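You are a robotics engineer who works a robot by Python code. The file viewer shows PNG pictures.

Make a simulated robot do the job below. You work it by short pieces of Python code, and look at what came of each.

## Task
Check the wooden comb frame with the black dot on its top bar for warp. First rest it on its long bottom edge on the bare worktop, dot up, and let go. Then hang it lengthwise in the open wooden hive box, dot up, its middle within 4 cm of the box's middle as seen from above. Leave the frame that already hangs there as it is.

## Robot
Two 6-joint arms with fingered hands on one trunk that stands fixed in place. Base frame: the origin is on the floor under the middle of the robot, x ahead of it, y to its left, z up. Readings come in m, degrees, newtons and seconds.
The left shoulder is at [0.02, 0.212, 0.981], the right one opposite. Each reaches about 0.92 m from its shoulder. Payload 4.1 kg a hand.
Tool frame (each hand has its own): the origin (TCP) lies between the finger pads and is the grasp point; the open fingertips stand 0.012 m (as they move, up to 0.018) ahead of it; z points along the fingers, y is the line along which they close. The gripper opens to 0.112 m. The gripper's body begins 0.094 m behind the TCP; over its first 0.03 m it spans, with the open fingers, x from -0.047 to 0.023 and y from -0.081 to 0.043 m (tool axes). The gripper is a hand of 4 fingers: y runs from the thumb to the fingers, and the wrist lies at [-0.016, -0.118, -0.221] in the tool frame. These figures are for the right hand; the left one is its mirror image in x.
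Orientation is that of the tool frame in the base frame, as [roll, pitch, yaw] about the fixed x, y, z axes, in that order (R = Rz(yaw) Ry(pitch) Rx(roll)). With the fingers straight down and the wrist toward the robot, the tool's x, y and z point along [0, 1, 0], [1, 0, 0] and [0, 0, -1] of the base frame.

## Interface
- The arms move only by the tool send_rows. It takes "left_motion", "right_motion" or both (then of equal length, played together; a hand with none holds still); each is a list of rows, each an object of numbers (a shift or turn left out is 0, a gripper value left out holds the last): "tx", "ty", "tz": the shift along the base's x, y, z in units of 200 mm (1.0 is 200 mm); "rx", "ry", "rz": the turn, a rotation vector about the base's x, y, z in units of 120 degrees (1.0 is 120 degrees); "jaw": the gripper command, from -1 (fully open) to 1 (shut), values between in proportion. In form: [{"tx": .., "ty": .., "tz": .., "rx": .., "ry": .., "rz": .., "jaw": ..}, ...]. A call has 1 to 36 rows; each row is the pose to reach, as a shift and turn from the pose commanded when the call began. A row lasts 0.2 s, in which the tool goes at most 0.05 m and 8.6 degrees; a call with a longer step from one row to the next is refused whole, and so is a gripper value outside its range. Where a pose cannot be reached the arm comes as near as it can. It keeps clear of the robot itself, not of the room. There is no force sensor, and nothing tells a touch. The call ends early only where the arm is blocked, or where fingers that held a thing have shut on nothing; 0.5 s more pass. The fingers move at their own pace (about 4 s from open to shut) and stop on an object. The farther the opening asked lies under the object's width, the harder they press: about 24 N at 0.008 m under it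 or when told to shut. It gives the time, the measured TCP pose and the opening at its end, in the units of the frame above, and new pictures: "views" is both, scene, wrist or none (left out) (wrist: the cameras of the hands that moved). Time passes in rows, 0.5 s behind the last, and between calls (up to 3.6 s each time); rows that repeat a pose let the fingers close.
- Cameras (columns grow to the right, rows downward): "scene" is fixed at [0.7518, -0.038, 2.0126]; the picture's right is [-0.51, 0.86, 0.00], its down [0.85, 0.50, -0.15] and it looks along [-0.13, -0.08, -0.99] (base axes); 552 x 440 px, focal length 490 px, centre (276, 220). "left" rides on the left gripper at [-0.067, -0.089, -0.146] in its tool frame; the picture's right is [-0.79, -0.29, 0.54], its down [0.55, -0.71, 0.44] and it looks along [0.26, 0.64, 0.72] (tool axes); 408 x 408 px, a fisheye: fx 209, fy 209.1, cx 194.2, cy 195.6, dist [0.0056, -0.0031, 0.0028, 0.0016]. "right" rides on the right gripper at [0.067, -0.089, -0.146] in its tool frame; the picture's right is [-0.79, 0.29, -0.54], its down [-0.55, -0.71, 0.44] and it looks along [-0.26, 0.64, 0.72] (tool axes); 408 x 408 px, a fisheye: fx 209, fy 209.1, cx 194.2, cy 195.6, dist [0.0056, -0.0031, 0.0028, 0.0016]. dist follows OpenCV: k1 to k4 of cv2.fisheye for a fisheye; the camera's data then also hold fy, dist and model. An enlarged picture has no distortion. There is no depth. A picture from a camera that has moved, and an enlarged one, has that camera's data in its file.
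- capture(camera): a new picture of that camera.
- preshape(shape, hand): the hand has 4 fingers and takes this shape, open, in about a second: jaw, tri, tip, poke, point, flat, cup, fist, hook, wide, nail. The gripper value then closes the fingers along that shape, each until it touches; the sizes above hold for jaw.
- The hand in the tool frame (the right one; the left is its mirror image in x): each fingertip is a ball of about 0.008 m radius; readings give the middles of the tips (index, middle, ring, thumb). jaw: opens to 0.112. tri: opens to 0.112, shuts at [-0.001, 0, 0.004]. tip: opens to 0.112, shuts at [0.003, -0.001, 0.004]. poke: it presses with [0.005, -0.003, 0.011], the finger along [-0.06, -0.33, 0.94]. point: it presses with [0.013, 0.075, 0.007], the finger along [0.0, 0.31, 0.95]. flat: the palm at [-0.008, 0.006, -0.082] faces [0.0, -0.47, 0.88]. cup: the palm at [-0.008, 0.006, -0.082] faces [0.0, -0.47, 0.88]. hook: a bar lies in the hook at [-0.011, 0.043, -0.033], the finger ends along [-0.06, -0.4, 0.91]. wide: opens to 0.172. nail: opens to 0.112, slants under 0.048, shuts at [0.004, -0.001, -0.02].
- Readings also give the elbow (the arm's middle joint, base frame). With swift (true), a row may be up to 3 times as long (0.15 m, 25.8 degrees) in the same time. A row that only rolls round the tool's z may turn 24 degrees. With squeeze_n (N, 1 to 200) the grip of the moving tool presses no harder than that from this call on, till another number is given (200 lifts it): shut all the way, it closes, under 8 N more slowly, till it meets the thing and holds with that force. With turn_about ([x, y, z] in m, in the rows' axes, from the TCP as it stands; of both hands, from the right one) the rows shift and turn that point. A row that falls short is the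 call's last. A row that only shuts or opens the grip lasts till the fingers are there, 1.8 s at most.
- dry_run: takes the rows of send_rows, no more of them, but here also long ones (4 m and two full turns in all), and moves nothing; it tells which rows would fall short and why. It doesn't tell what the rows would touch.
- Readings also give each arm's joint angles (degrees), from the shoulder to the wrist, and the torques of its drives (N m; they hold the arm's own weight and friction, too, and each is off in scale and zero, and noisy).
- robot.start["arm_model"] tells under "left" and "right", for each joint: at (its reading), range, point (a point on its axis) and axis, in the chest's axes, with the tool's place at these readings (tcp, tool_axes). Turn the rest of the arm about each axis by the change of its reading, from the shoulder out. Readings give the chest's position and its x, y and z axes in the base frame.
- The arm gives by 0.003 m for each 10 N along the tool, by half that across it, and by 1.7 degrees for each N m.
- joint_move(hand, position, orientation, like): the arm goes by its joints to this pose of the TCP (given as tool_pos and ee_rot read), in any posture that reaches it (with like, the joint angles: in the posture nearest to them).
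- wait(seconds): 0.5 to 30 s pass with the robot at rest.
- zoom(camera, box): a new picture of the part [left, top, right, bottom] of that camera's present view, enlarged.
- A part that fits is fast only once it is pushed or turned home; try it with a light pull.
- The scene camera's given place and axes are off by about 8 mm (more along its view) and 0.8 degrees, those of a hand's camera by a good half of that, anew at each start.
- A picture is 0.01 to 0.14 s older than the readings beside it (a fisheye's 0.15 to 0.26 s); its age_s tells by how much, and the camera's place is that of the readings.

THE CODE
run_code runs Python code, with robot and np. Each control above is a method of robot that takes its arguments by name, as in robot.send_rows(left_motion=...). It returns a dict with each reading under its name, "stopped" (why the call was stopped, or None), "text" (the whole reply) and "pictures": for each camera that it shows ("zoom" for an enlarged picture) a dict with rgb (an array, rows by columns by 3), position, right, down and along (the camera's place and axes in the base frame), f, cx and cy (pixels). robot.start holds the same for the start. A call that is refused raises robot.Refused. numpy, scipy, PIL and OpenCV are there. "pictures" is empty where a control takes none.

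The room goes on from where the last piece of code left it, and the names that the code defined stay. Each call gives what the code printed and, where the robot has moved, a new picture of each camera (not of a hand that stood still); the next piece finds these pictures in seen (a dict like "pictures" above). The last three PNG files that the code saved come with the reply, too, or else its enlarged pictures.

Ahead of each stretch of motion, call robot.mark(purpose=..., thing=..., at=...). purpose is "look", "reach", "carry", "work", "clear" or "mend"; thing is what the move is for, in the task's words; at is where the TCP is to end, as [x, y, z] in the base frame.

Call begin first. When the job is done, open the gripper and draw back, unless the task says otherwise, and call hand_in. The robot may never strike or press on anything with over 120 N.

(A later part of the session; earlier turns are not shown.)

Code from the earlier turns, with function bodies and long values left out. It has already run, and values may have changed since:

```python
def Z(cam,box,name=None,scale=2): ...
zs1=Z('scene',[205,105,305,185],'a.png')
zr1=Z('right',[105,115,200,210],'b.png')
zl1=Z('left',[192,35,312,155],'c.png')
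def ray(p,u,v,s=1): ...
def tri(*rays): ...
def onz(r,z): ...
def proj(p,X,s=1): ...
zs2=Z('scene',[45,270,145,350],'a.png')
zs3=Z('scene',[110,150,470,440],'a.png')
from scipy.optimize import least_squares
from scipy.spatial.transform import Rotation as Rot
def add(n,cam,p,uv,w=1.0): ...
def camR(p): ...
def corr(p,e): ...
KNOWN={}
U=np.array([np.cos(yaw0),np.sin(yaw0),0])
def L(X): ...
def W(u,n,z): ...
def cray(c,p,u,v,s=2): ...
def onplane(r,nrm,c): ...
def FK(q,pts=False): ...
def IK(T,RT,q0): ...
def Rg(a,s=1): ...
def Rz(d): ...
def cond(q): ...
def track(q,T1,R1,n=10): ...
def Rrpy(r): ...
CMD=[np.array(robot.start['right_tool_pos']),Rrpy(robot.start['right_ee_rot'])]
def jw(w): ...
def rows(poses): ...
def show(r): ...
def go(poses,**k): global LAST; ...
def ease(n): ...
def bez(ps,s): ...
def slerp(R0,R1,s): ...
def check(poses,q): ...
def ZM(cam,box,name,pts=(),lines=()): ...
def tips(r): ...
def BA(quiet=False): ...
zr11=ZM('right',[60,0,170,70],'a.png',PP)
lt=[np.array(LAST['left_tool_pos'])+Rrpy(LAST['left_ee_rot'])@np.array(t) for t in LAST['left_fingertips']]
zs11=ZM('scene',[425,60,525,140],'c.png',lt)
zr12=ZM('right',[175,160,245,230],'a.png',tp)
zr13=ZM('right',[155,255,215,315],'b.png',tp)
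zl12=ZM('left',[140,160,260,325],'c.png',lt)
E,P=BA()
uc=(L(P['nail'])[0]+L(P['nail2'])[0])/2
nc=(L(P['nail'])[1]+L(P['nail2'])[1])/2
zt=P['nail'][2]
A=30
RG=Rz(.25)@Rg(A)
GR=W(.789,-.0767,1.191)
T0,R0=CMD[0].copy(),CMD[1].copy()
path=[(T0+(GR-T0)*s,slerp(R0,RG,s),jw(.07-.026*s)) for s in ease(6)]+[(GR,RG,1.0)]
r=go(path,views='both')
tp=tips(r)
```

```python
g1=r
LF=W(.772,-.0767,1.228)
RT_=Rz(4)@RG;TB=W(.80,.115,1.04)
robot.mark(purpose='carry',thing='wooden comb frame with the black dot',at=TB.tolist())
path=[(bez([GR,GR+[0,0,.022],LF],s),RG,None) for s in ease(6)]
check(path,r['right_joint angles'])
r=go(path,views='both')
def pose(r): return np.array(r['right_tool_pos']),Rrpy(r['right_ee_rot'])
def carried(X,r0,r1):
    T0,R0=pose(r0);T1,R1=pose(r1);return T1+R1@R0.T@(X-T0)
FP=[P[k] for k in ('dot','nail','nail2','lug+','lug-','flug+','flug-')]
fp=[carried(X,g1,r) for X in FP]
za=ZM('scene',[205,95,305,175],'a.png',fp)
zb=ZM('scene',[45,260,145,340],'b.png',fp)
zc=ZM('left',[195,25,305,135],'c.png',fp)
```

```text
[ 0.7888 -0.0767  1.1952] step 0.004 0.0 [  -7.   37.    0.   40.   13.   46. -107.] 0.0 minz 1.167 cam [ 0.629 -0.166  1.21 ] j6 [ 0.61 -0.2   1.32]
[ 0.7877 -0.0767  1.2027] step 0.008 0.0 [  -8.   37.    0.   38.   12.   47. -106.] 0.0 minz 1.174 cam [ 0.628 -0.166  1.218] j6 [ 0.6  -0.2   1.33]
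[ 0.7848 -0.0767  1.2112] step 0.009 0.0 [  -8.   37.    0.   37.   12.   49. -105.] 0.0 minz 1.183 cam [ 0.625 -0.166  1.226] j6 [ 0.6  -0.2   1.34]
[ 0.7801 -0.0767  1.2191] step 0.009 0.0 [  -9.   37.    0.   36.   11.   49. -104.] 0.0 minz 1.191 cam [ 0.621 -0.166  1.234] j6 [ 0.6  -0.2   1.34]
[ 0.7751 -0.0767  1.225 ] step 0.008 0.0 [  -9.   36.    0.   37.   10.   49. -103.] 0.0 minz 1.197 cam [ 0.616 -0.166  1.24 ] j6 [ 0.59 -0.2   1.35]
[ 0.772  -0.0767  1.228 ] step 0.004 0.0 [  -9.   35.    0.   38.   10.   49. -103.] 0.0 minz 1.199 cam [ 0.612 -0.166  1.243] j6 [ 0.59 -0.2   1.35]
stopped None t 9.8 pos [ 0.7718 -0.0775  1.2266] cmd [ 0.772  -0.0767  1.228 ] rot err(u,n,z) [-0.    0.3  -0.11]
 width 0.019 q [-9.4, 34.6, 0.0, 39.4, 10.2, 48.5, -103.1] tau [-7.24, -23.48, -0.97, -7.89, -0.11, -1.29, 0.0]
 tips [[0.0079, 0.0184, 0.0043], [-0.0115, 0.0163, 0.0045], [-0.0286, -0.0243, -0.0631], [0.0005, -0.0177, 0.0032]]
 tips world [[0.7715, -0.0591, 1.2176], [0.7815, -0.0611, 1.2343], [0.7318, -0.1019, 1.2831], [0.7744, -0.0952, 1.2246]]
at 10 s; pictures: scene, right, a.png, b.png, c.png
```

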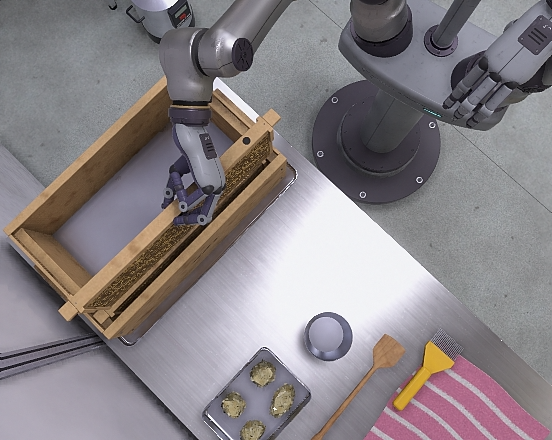

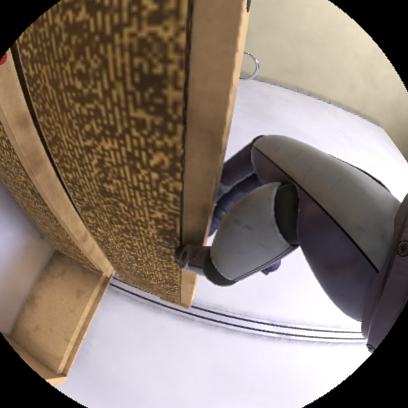

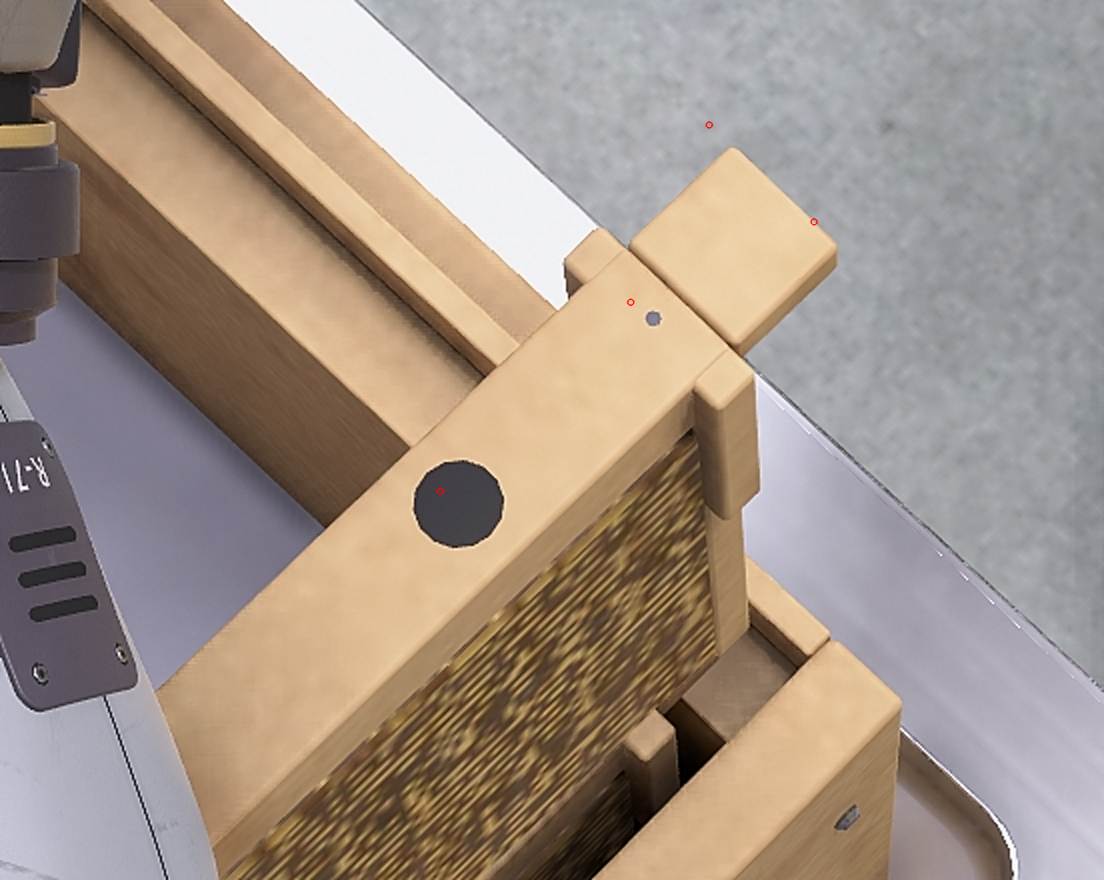

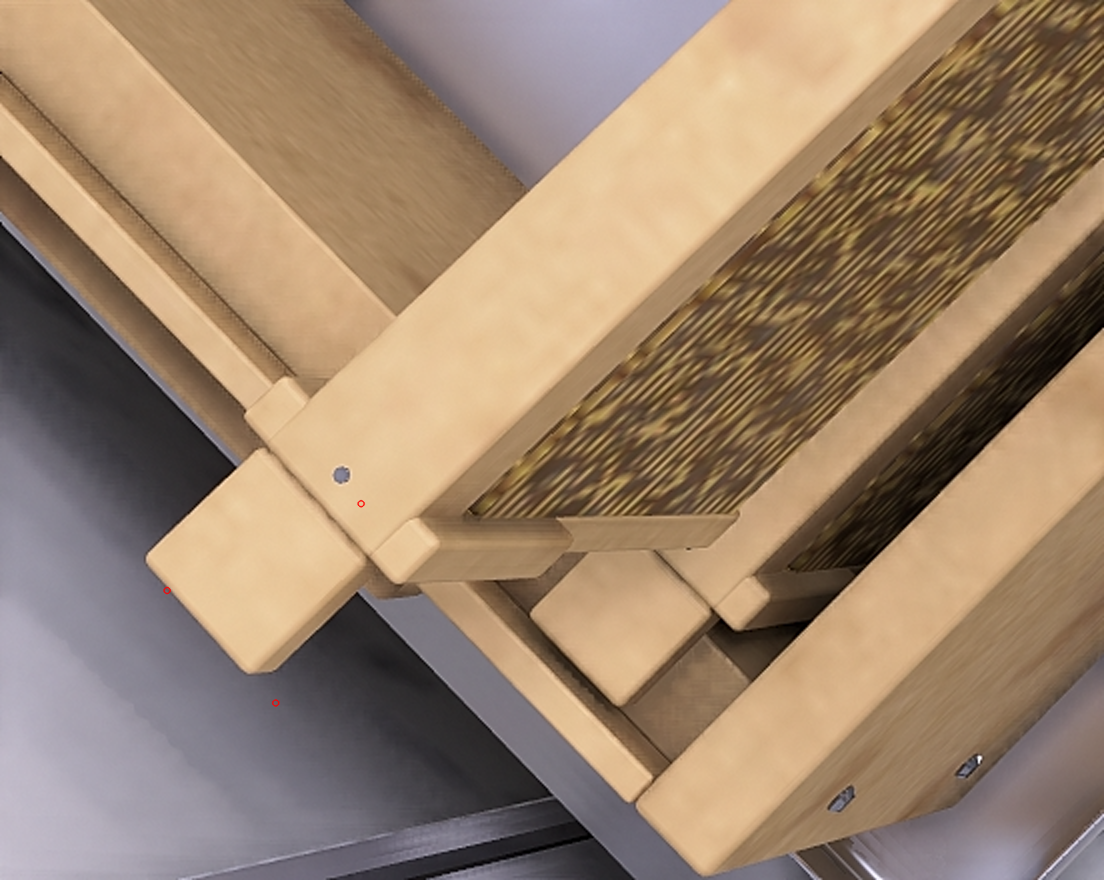

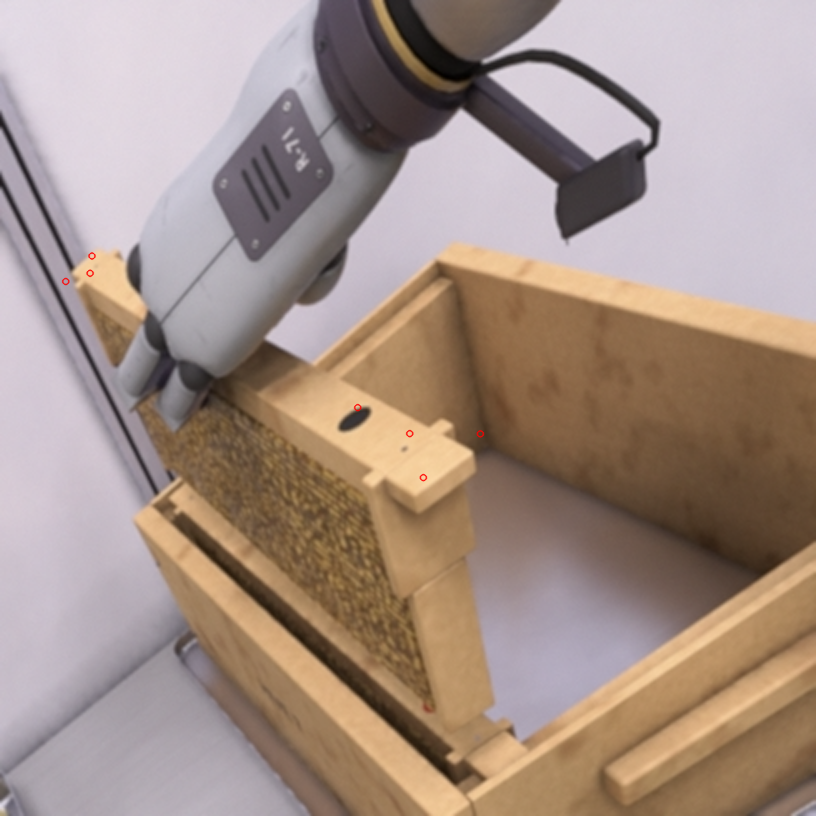

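```python
dd=P['nail2']-P['nail'];yawF=np.degrees(np.arctan2(dd[1],dd[0]));RF0=Rz(yawF);TF0=(P['nail']+P['nail2'])/2
def toF(X): return (RF0.T@(X-TF0)).round(4)
for k in ('dot','nail','lug+','lug-','flug+','flug-','hang lug+'): print(k,toF(P[k]))
zb_=1.0635
print('bottom',toF(onz(cray('right',zr1,259,596),zb_)),toF(onz(cray('right',zr1,345,650),zb_)),toF(onz(cray('scene',zs2,720,503),zb_)),toF(onz(cray('left',zl1,453,666),zb_)))
print('shoulders',toF(onz(cray('scene',zs1,658,388),1.2023)),toF(onz(cray('scene',zs1,504,247),1.2023)),toF(onz(cray('scene',zs2,434,567),1.2023)),toF(onz(cray('scene',zs2,277,408),1.2023)))
FM={k:toF(P[k]) for k in ('dot','nail','nail2','lug+','lug-','flug+','flug-')}
HF=.139
FM.update({'nb+':np.array([-.2165,.0115,-HF]),'nb-':np.array([-.2165,-.0115,-HF]),'fb+':np.array([.2165,.0115,-HF]),'fb-':np.array([.2165,-.0115,-HF])})
def fitF(obs,T0):
    rs=[(FM[k],cray(c,p,*uv),c,k) for k,c,p,uv in obs]
    def f(x):
        R=Rot.from_rotvec(x[3:]).as_matrix()@RF0;o=[]
        for m,(c,d),cam,k in rs:
            t=x[:3]+R@m-c;o+=list((t/np.linalg.norm(t)-d)/(.0004 if cam=='scene' else .0008)*(1 if k in('dot','nail','nail2') else .4)*(.4 if cam=='right' else 1))
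        return np.array(o)
    s=least_squares(f,np.r_[T0,0,0,0]);print('res',np.linalg.norm(s.fun.reshape(-1,3),axis=1).round(1))
    R=Rot.from_rotvec(s.x[3:]).as_matrix()@RF0
    print('frame top centre',L(s.x[:3]),'roll,pitch,yaw rel. start',Rot.from_matrix(RF0.T@R).as_euler('xyz',degrees=True).round(2))
    return s.x[:3],R
TF,RF=fitF([('dot','scene',za,(459,504)),('nail','scene',za,(653.5,318.5)),('lug-','scene',za,(734,146)),('lug+','scene',za,(838,245)),('nb+','scene',za,(749,627)),
('nail2','scene',zb,(341.5,474.5)),('flug-','scene',zb,(145,559)),('flug+','scene',zb,(252,673)),('fb+','scene',zb,(710,545)),
('dot','left',zc,(354.5,419)),('nail','left',zc,(404.5,449)),('nb+','left',zc,(447,731)),('nb-','left',zc,(495,704)),('flug+','left',zc,(72,275))],TF0)
Th,Rh=pose(r);print('in hand',(Rh.T@(TF-Th)).round(4))
for nm,p_,uv,z in [('tray',zs3,(575,80),.925),('tray',zs3,(85,590),.925),('cook',zs3,(475,598),.945),('cook',zs3,(285,805),.945),('bowl',zs3,(612,518),.96),('faredge',zs3,(200,805),.912)]:
    print(nm,L(onz(cray('scene',p_,*uv),z)))
zd=ZM('right',[95,235,215,325],'a.png',[TF+RF@m for m in FM.values()])
ze=ZM('left',[270,145,320,195],'b.png')
zf=ZM('left',[355,105,395,145],'c.png',[P['tabNR']])
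```

```text
dot [-0.1698 -0.     -0.0003]
nail [-2.115e-01 -0.000e+00 -2.000e-04]
lug+ [-0.2404  0.0112 -0.0008]
lug- [-0.2406 -0.0114 -0.0011]
flug+ [ 0.2396  0.0118 -0.0005]
flug- [ 0.2397 -0.0113 -0.0005]
hang lug+ [-0.2396  0.0118 -0.1398]
bottom [-0.2162  0.0118 -0.139 ] [-0.2156 -0.0112 -0.139 ] [ 0.2161  0.0132 -0.139 ] [-0.2162  0.013  -0.139 ]
shoulders [-2.167e-01  1.710e-02 -2.000e-04] [-2.164e-01 -1.700e-02 -2.000e-04] [ 2.159e-01  1.740e-02 -2.000e-04] [ 2.162e-01 -1.720e-02 -2.000e-04]
res [0.2 0.6 0.2 0.4 0.1 0.3 0.4 0.2 0.7 0.3 0.8 1.6 0.9 0.5]
frame top centre [ 0.7733 -0.0766  1.2386] roll,pitch,yaw rel. start [ 1.82 -0.47 -1.26]
in hand [-0.0111  0.0009 -0.0048]
tray [ 0.525  -0.0109  0.925 ]
tray [ 1.0471 -0.0044  0.925 ]
cook [0.8521 0.202  0.945 ]
cook [1.0455 0.2049 0.945 ]
bowl [0.7436 0.2322 0.96  ]
faredge [1.0971 0.163  0.912 ]
at 10 s; pictures: a.png, b.png, c.png
```

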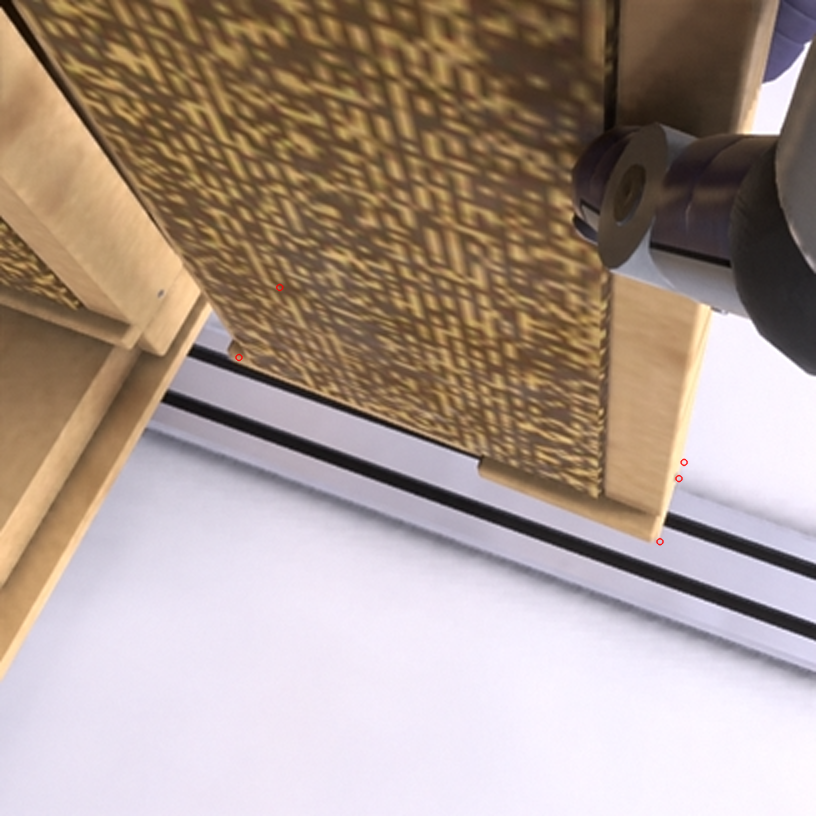

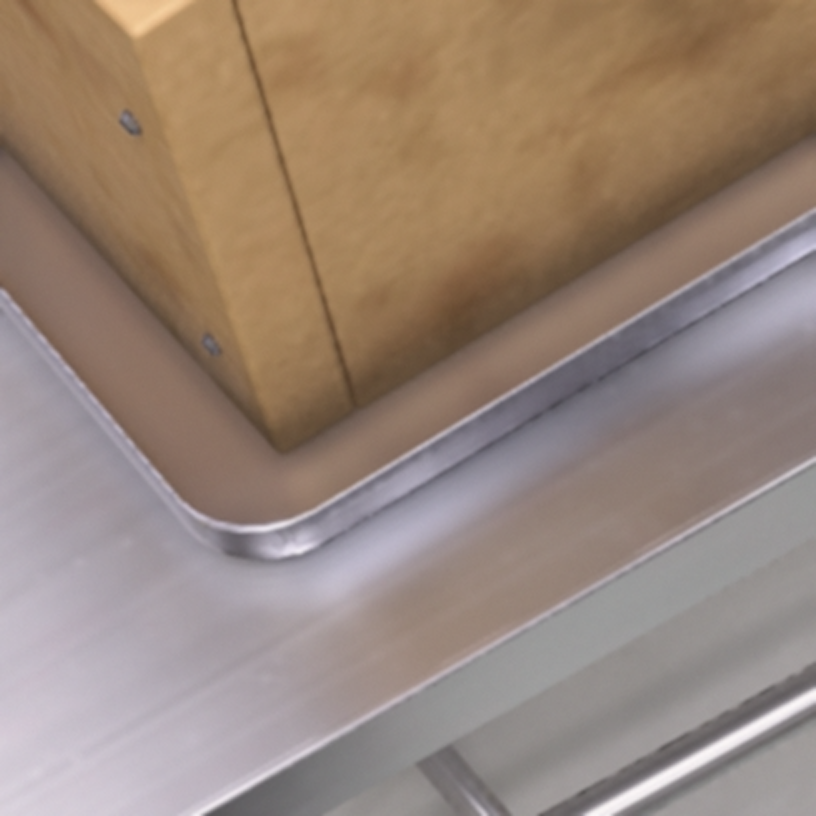

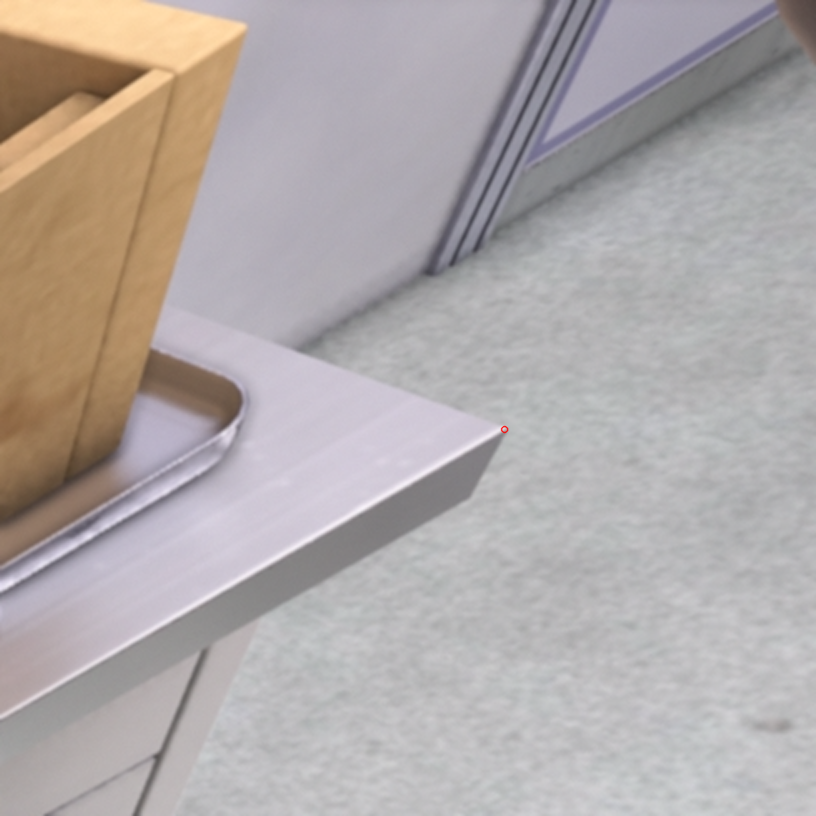

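```python
def grip_of(TF,RF,r):
    Th,Rh=pose(r);return Rh.T@(TF-Th),Rh.T@RF
def hand_for(TFd,RFd,G):
    Rh=RFd@G[1].T;return TFd-Rh@G[0],Rh
G=grip_of(TF,RF,r)
ZT=.913
TFd=W(.803,.123,ZT+HF);RFd=Rz(3)@RF0
TB,RB=hand_for(TFd,RFd,G);print(L(TB))
T0,R0=CMD[0].copy(),CMD[1].copy()
HV=TB+[0,0,.012]
path=[(bez([T0,W(.755,.06,1.23),W(.79,.125,1.17),HV],s),slerp(R0,RB,s),None) for s in ease(18)]
q=check(path,r['right_joint angles']);print(cond(q))
for T,R,_ in path:
    b=np.array([L(T+R@(G[0]+G[1]@FM[k])) for k in('nb-','fb-')]);print(b[:,1:].ravel())
print(robot.dry_run(right_motion=rows(path))['text'])
```

```text
[0.8015 0.1216 1.04  ]
[ 0.771  -0.0684  1.228 ] step 0.008 0.1 [ -10.   35.    0.   38.    9.   48. -102.] 0.0 minz 1.199 cam [ 0.612 -0.158  1.243] j6 [ 0.59 -0.19  1.35]
[ 0.7697 -0.0554  1.2278] step 0.013 0.2 [ -12.   36.    0.   39.    8.   47. -101.] 0.0 minz 1.199 cam [ 0.611 -0.146  1.243] j6 [ 0.59 -0.17  1.35]
[ 0.7684 -0.0389  1.2268] step 0.017 0.2 [-13.  36.   0.  40.   7.  46. -99.] 0.0 minz 1.198 cam [ 0.61  -0.13   1.242] j6 [ 0.59 -0.16  1.35]
[ 0.7676 -0.0199  1.2247] step 0.019 0.2 [-15.  37.   0.  40.   5.  45. -97.] 0.0 minz 1.196 cam [ 0.609 -0.111  1.24 ] j6 [ 0.59 -0.14  1.35]
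[7.675e-01 3.000e-04 1.221e+00] step 0.021 0.3 [-16.  38.   0.  40.   3.  44. -96.] 0.0 minz 1.192 cam [ 0.609 -0.092  1.237] j6 [ 0.59 -0.12  1.35]
[0.7683 0.0207 1.2154] step 0.021 0.3 [-18.  40.   0.  40.   2.  43. -94.] 0.0 minz 1.186 cam [ 0.611 -0.072  1.232] j6 [ 0.59 -0.1   1.34]
[0.77   0.0404 1.2076] step 0.021 0.3 [-19.  42.   0.  39.   1.  42. -93.] 0.0 minz 1.178 cam [ 0.613 -0.053  1.224] j6 [ 0.59 -0.08  1.33]
[0.7727 0.0587 1.1974] step 0.021 0.3 [-20.  44.   0.  38.  -0.  41. -92.] 0.0 minz 1.168 cam [ 0.616 -0.036  1.215] j6 [ 0.59 -0.06  1.33]
[0.7761 0.075  1.185 ] step 0.021 0.3 [-21.  46.   0.  38.  -1.  39. -91.] 0.0 minz 1.155 cam [ 0.62  -0.02   1.202] j6 [ 0.6  -0.05  1.31]
[0.78   0.0888 1.1705] step 0.02 0.3 [-21.  47.   0.  38.  -1.  38. -91.] 0.0 minz 1.141 cam [ 0.624 -0.007  1.188] j6 [ 0.6  -0.04  1.3 ]
[0.7841 0.1    1.1543] step 0.02 0.3 [-21.  49.   0.  39.  -1.  36. -91.] 0.0 minz 1.124 cam [0.629 0.003 1.172] j6 [ 0.61 -0.02  1.28]
[0.7881 0.1085 1.1368] step 0.02 0.3 [-21.  50.   0.  40.  -0.  34. -92.] 0.0 minz 1.106 cam [0.634 0.011 1.155] j6 [ 0.61 -0.02  1.27]
[0.7918 0.1146 1.1189] step 0.019 0.3 [-20.  51.   0.  41.   1.  32. -93.] 0.0 minz 1.088 cam [0.638 0.016 1.138] j6 [ 0.62 -0.01  1.25]
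[0.795  0.1185 1.1013] step 0.018 0.3 [-20.  52.   0.  42.   2.  30. -94.] 0.0 minz 1.071 cam [0.641 0.02  1.121] j6 [ 0.62 -0.01  1.23]
[0.7976 0.1207 1.0848] step 0.017 0.2 [-19.  53.   0.  44.   3.  28. -96.] 0.0 minz 1.054 cam [0.644 0.021 1.104] j6 [ 0.62 -0.01  1.22]
[0.7995 0.1216 1.0705] step 0.014 0.2 [-19.  53.   0.  45.   5.  26. -98.] 0.0 minz 1.04 cam [0.647 0.022 1.09 ] j6 [ 0.63 -0.01  1.2 ]
[0.8008 0.1217 1.0592] step 0.011 0.2 [-18.  53.   0.  46.   6.  25. -99.] 0.0 minz 1.028 cam [0.648 0.022 1.079] j6 [ 0.63 -0.01  1.19]
[0.8015 0.1216 1.052 ] step 0.007 0.1 [ -18.   54.    0.   47.    7.   24. -100.] 0.0 minz 1.021 cam [0.649 0.021 1.072] j6 [ 0.63 -0.01  1.18]
0.051207028220028324
[-0.0717  1.0979 -0.0776  1.1037]
[-0.0593  1.0978 -0.0642  1.1033]
[-0.0437  1.0969 -0.0472  1.1022]
[-0.0258  1.095  -0.0276  1.1   ]
[-0.0068  1.0915 -0.0067  1.0961]
[0.0123 1.086  0.0145 1.0903]
[0.0307 1.0784 0.0351 1.0823]
[0.0475 1.0685 0.0543 1.072 ]
[0.0623 1.0563 0.0714 1.0594]
[0.0746 1.042  0.0861 1.0446]
[0.0843 1.026  0.0982 1.0282]
[0.0915 1.0089 0.1076 1.0106]
[0.0962 0.9911 0.1144 0.9925]
[0.0989 0.9737 0.119  0.9746]
[0.1001 0.9574 0.1218 0.958 ]
[0.1001 0.9432 0.1232 0.9436]
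[0.0996 0.9321 0.1238 0.9323]
[0.0991 0.925  0.1239 0.925 ]
every row is in reach
right fingertips at the last pose, as now bent (base frame): [[0.809, -0.047, 1.041], [0.818, -0.049, 1.058], [0.764, -0.08, 1.108], [0.806, -0.081, 1.049]]
at 10 s; pictures: scene
```

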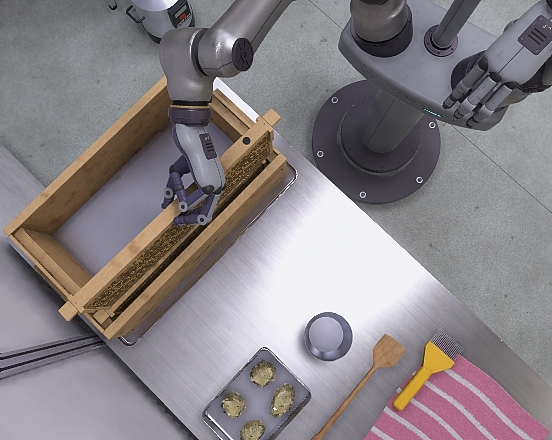

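```python
print([L(p) for p in FK(q,True)[2]])
robot.mark(purpose='carry',thing='wooden comb frame with the black dot',at=TB.tolist())
r=go(path,views='both')
def predF(r,G):
    Th,Rh=pose(r);return Th+Rh@G[0],Rh@G[1]
def boxaround(cam,pic,Xs,pad,minw=0):
    uv=np.array([proj(corr(pic,E[cam]),X) for X in Xs]);c=(uv.min(0)+uv.max(0))/2;h=np.maximum((uv.max(0)-uv.min(0))/2+pad,minw/2)
    Wd,Ht=(552,440) if cam=='scene' else (408,408)
    return [int(max(0,c[0]-h[0])),int(max(0,c[1]-h[1])),int(min(Wd,c[0]+h[0])),int(min(Ht,c[1]+h[1]))]
SP=robot.start['pictures']
def views(TF,RF):
    w={k:TF+RF@m for k,m in FM.items()};pts=list(w.values())
    a=ZM('scene',boxaround('scene',SP['scene'],[w[k] for k in('dot','lug+','lug-','nb+','nb-')],12,76),'a.png',pts)
    b=ZM('scene',boxaround('scene',SP['scene'],[w[k] for k in('nail2','flug+','flug-','fb+','fb-')],12,76),'b.png',pts)
    c=ZM('left',boxaround('left',SP['left'],pts,6),'c.png',pts)
    return a,b,c
za,zb,zc=views(*predF(r,G))
```

```text
[array([ 0.0547, -0.148 ,  0.8294]), array([ 0.0672, -0.2019,  0.9808]), array([ 0.1496, -0.179 ,  1.0527]), array([ 0.3579, -0.1051,  1.1952]), array([ 0.441 , -0.0639,  1.2234]), array([ 0.6292, -0.006 ,  1.1833]), array([0.6739, 0.0387, 1.1533])]
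stopped None t 13.8 pos [0.8006 0.1208 1.0498] cmd [0.8015 0.1216 1.052 ] rot err(u,n,z) [0.22 0.07 0.18]
 width 0.0184 q [-18.0, 53.1, 0.0, 48.0, 7.5, 23.7, -101.3] tau [-8.49, -29.47, -1.0, -8.51, -0.4, -1.28, -0.1]
 tips [[0.0079, 0.0184, 0.0043], [-0.0115, 0.0163, 0.0045], [-0.0286, -0.0243, -0.0631], [0.0005, -0.0178, 0.0021]]
 tips world [[0.7988, 0.1388, 1.0403], [0.809, 0.138, 1.0569], [0.7631, 0.095, 1.1074], [0.8036, 0.1031, 1.0488]]
at 14 s; pictures: scene, right, a.png, b.png, c.png
```

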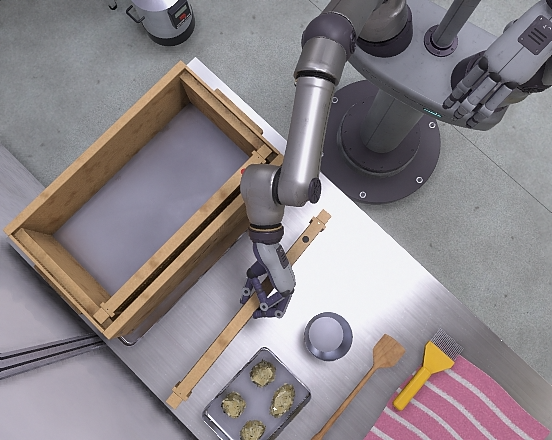

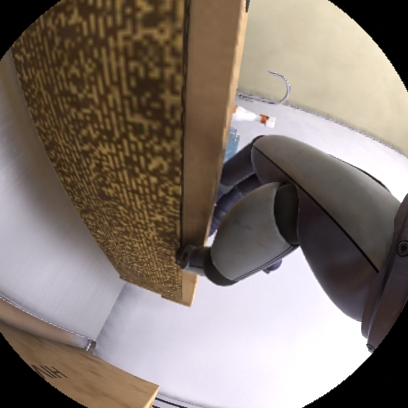

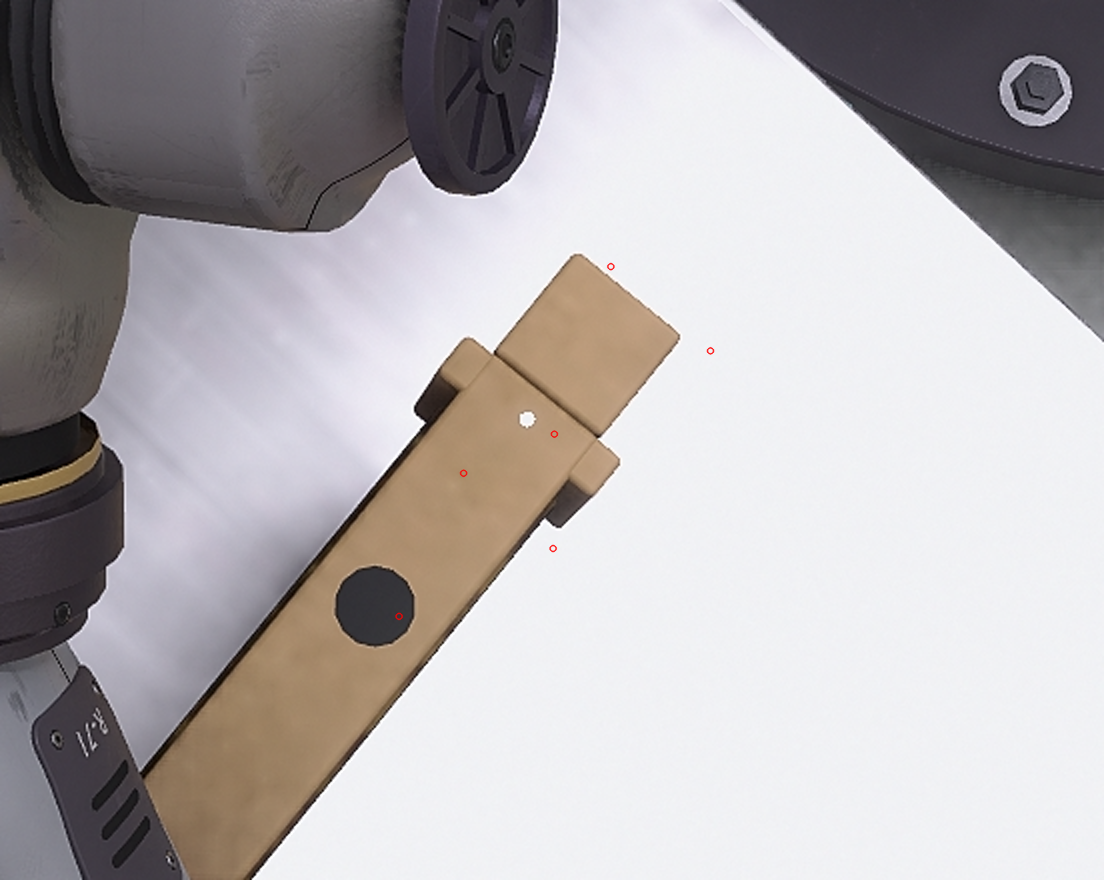

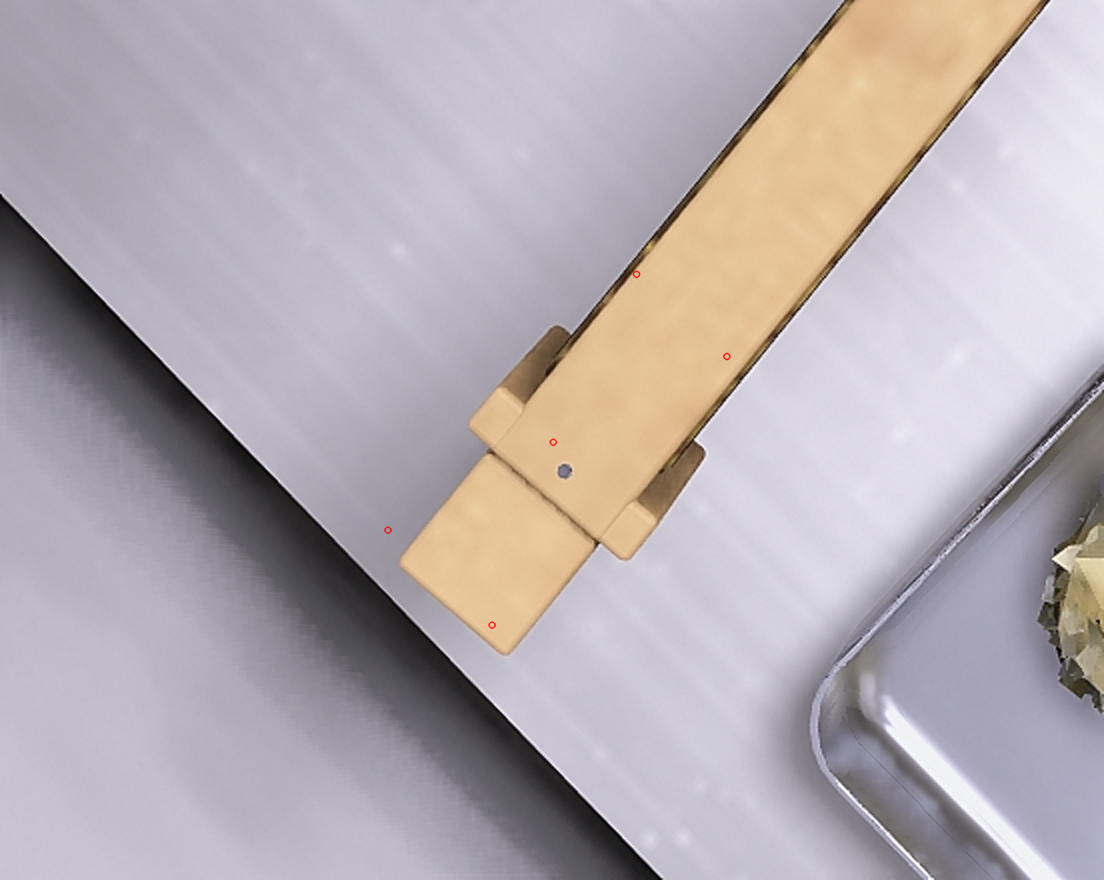

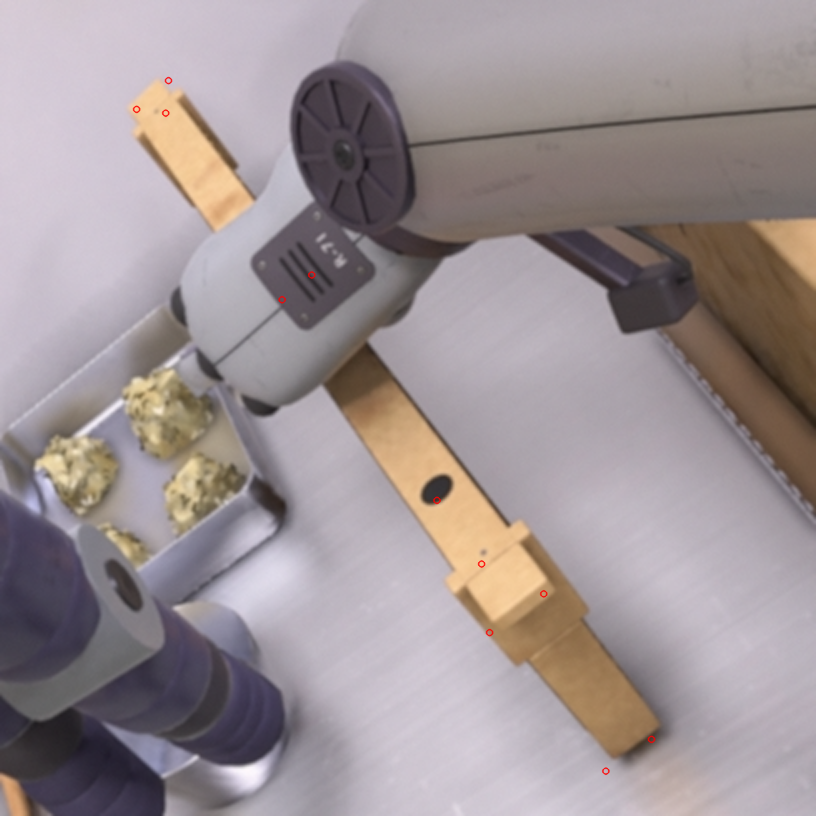

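```python
TF,RF=fitF([('dot','scene',za,(375,606)),('nail','scene',za,(527.5,419)),('lug-','scene',za,(576,252)),('lug+','scene',za,(681,336)),
('nail2','scene',zb,(564.5,471)),('flug-','scene',zb,(398,564)),('flug+','scene',zb,(506,657)),
('dot','left',zc,(437,490)),('nail','left',zc,(484,552)),('nail2','left',zc,(157,111)),('nb+','left',zc,(616,759)),('nb-','left',zc,(661,728))],TF0)
G=grip_of(TF,RF,r);print(G[0].round(4))
for k in('nb+','nb-','fb+','fb-'):print(k,L(TF+RF@FM[k]))
zd=ZM('right',[60,230,200,370],'a.png',[TF+RF@m for m in FM.values()])
for z in (.909,.913,.917): print(z,L(onz(cray('scene',zb,100,297),z)),L(onz(cray('scene',zb,600,815),z)))
```

```text
res [1.8 2.  1.4 0.7 0.7 0.2 0.3 2.7 2.7 1.7 0.7 1.2]
frame top centre [0.8036 0.1221 1.0646] roll,pitch,yaw rel. start [-0.45 -0.02  4.35]
[-0.0143  0.0007 -0.005 ]
nb+ [0.587  0.115  0.9255]
nb- [0.5889 0.0921 0.9257]
fb+ [1.0186 0.15   0.9256]
fb- [1.0205 0.1271 0.9258]
0.909 [1.0964 0.0533 0.909 ] [1.0959 0.1897 0.909 ]
0.913 [1.0952 0.0537 0.913 ] [1.0947 0.1894 0.913 ]
0.917 [1.0939 0.0539 0.917 ] [1.0934 0.1892 0.917 ]
at 14 s; pictures: a.png
```

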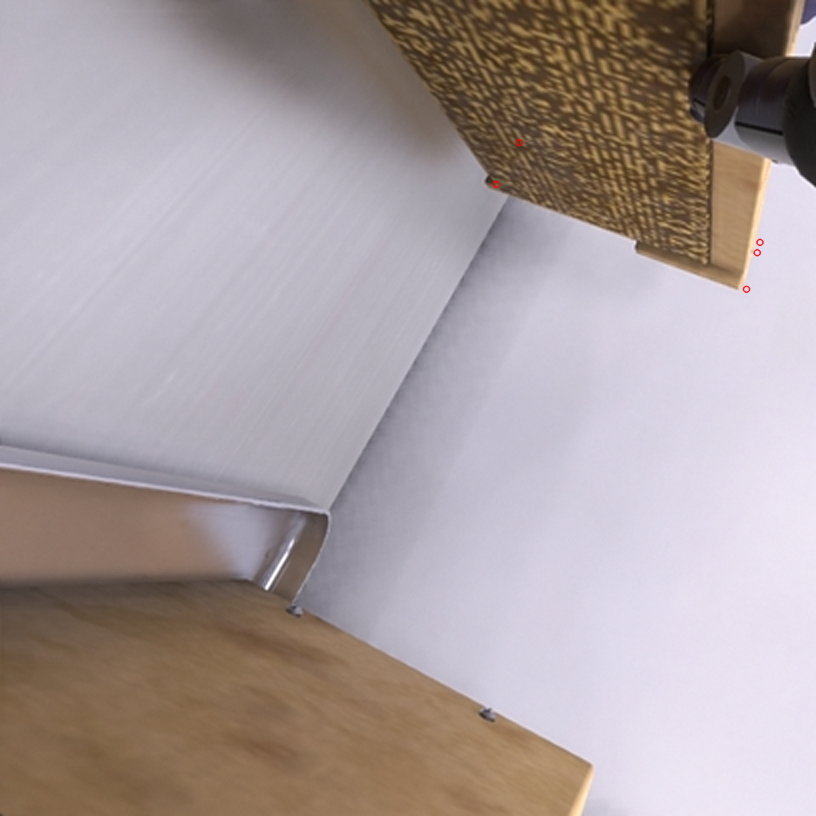

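```python
for uv in [(508,199),(420,353),(332,507)]: print(L(onplane(cray('right',zd,*uv),U,1.0948)))
nrm=RF[:,1];print('corner',L(onplane(cray('right',zd,485,182),RF[:,0],RF[:,0]@TF+.2075)))
print('shoulder top',L(onplane(cray('right',zd,740,290),RF[:,0],RF[:,0]@TF+.2165)))
print('box corner',L(onplane(cray('right',zd,594,765),U,1.0395)))
```

```text
[1.0948 0.1428 0.9079]
[1.0948 0.0583 0.9083]
[ 1.0948 -0.0055  0.9087]
corner [1.0117 0.1238 0.9235]
shoulder top [1.0208 0.1227 1.0619]
box corner [ 1.0395 -0.0284  1.061 ]
at 14 s; pictures: none, as the robot has not moved
```

```python
T0,R0=CMD[0].copy(),CMD[1].copy()
TB=T0-[0,0,.016];RB=Rot.from_rotvec(np.radians(.3)*RF[:,0]).as_matrix()@R0
robot.mark(purpose='carry',thing='wooden comb frame with the black dot',at=TB.tolist())
hov=r;hovF=(TF,RF)
r=go([(T0+(TB-T0)*s,slerp(R0,RB,s),None) for s in (.22,.5,.74,.9,1)],views='both')
za,zb,zc=views(*predF(r,G))
```

```text
stopped None t 14.9 pos [0.8001 0.1184 1.0377] cmd [0.8015 0.1216 1.036 ] rot err(u,n,z) [-0.02 -0.05  0.06]
 width 0.0184 q [-17.6, 53.1, 0.0, 50.1, 9.4, 21.4, -103.3] tau [-6.28, -23.53, -0.97, -5.34, -0.26, -0.43, 0.11]
 tips [[0.0079, 0.0184, 0.0043], [-0.0115, 0.0163, 0.0045], [-0.0286, -0.0243, -0.0631], [0.0005, -0.0178, 0.0021]]
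 tips world [[0.7984, 0.1365, 1.0282], [0.8086, 0.1356, 1.0448], [0.7624, 0.0926, 1.0952], [0.8031, 0.1007, 1.0367]]
at 15 s; pictures: scene, right, a.png, b.png, c.png
```

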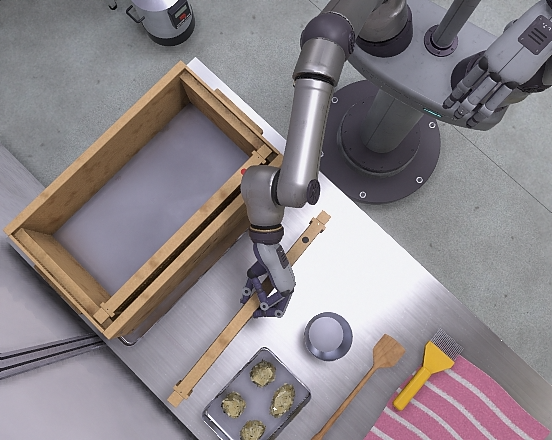

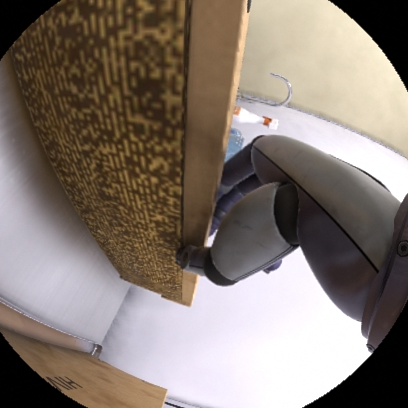

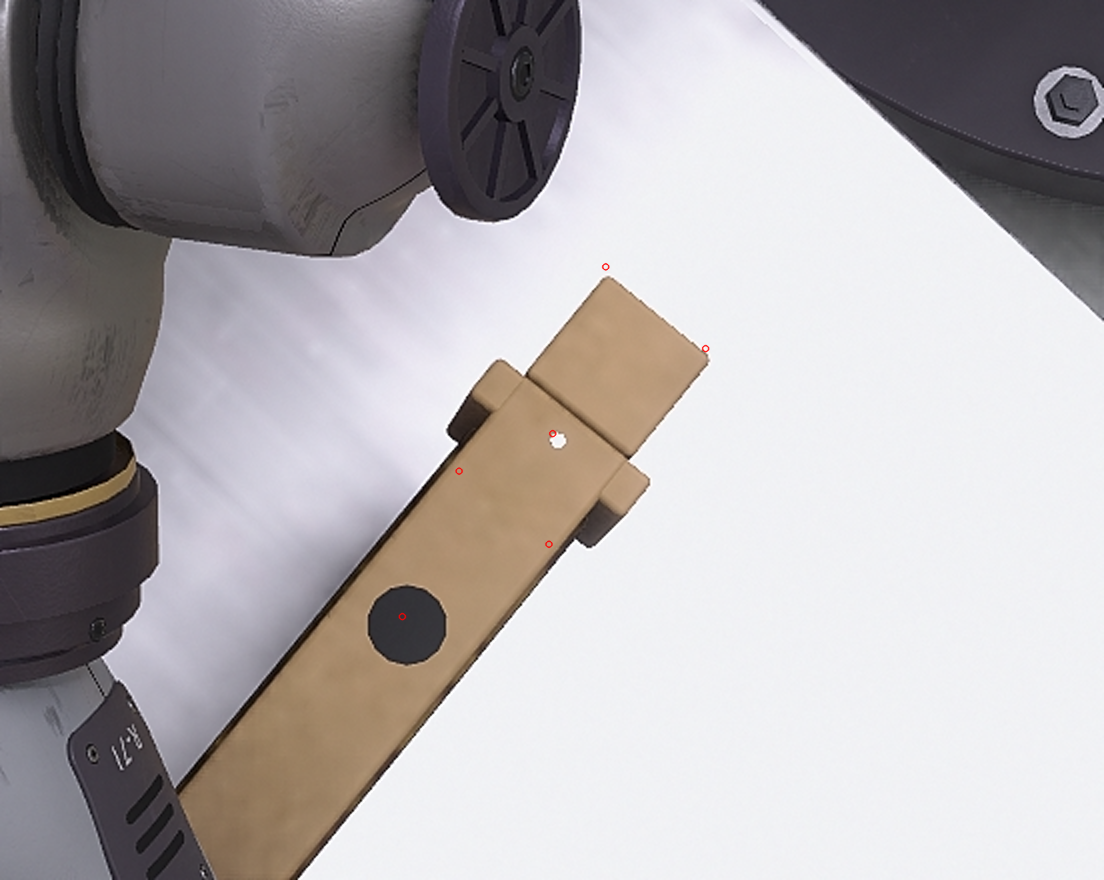

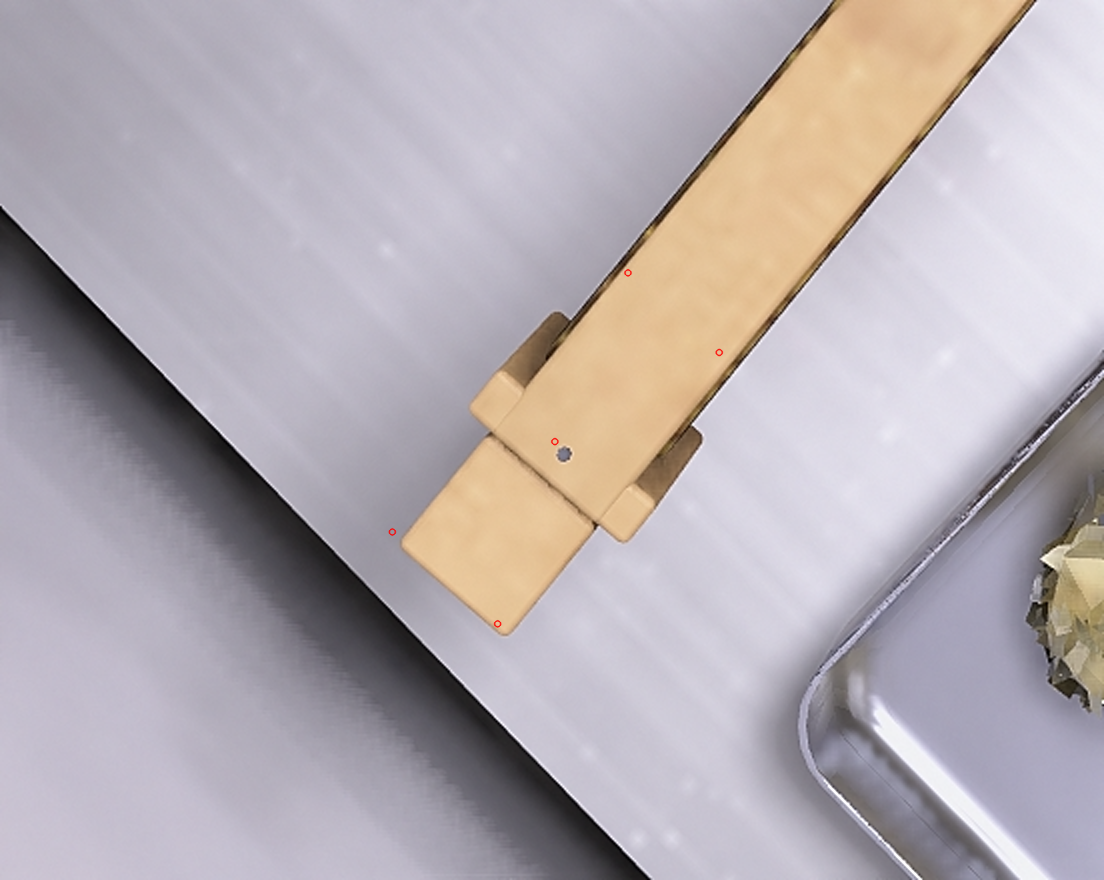

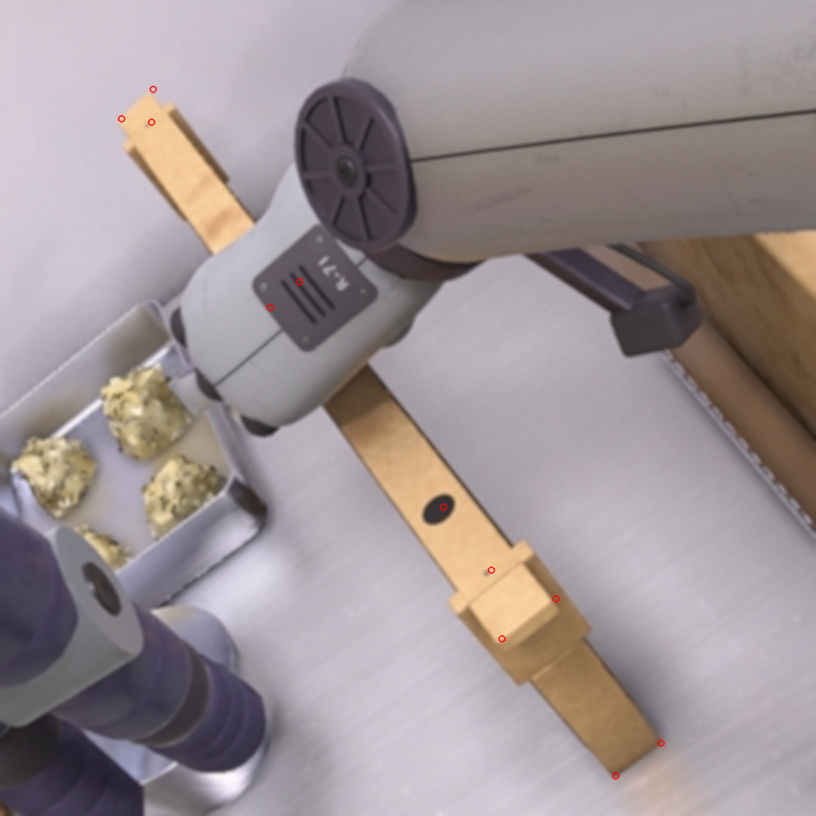

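```python
T0,R0=CMD[0].copy(),CMD[1].copy()
UP=T0+[0,0,.047]-.025*RF[:,0]
robot.mark(purpose='clear',thing='wooden comb frame with the black dot',at=UP.tolist())
T1=T0+[0,0,.002]
path=[(T1,R0,jw(.036))]+[(T1+(UP-T1)*s,R0,jw(.036+.034*(i+1)/6)) for i,s in enumerate(ease(6))]
set_r=r;setF=predF(r,G)
r=go(path,views='both')
za,zb,zc=views(*setF)
```

```text
stopped None t 16.8 pos [0.7744 0.1195 1.0832] cmd [0.7766 0.1196 1.083 ] rot err(u,n,z) [-0.02 -0.05  0.06]
 width 0.0682 q [-20.2, 47.2, 0.0, 55.6, 3.6, 21.5, -96.4] tau [-7.13, -24.26, -0.95, -7.23, -0.33, -0.86, 0.06]
 tips [[0.0101, 0.0415, 0.0046], [-0.0106, 0.0428, 0.0043], [-0.0263, -0.0209, -0.046], [0.0002, -0.0433, 0.004]]
 tips world [[0.77, 0.1605, 1.0711], [0.7802, 0.163, 1.089], [0.7499, 0.0979, 1.1299], [0.7811, 0.0765, 1.0821]]
at 17 s; pictures: scene, right, a.png, b.png, c.png
```

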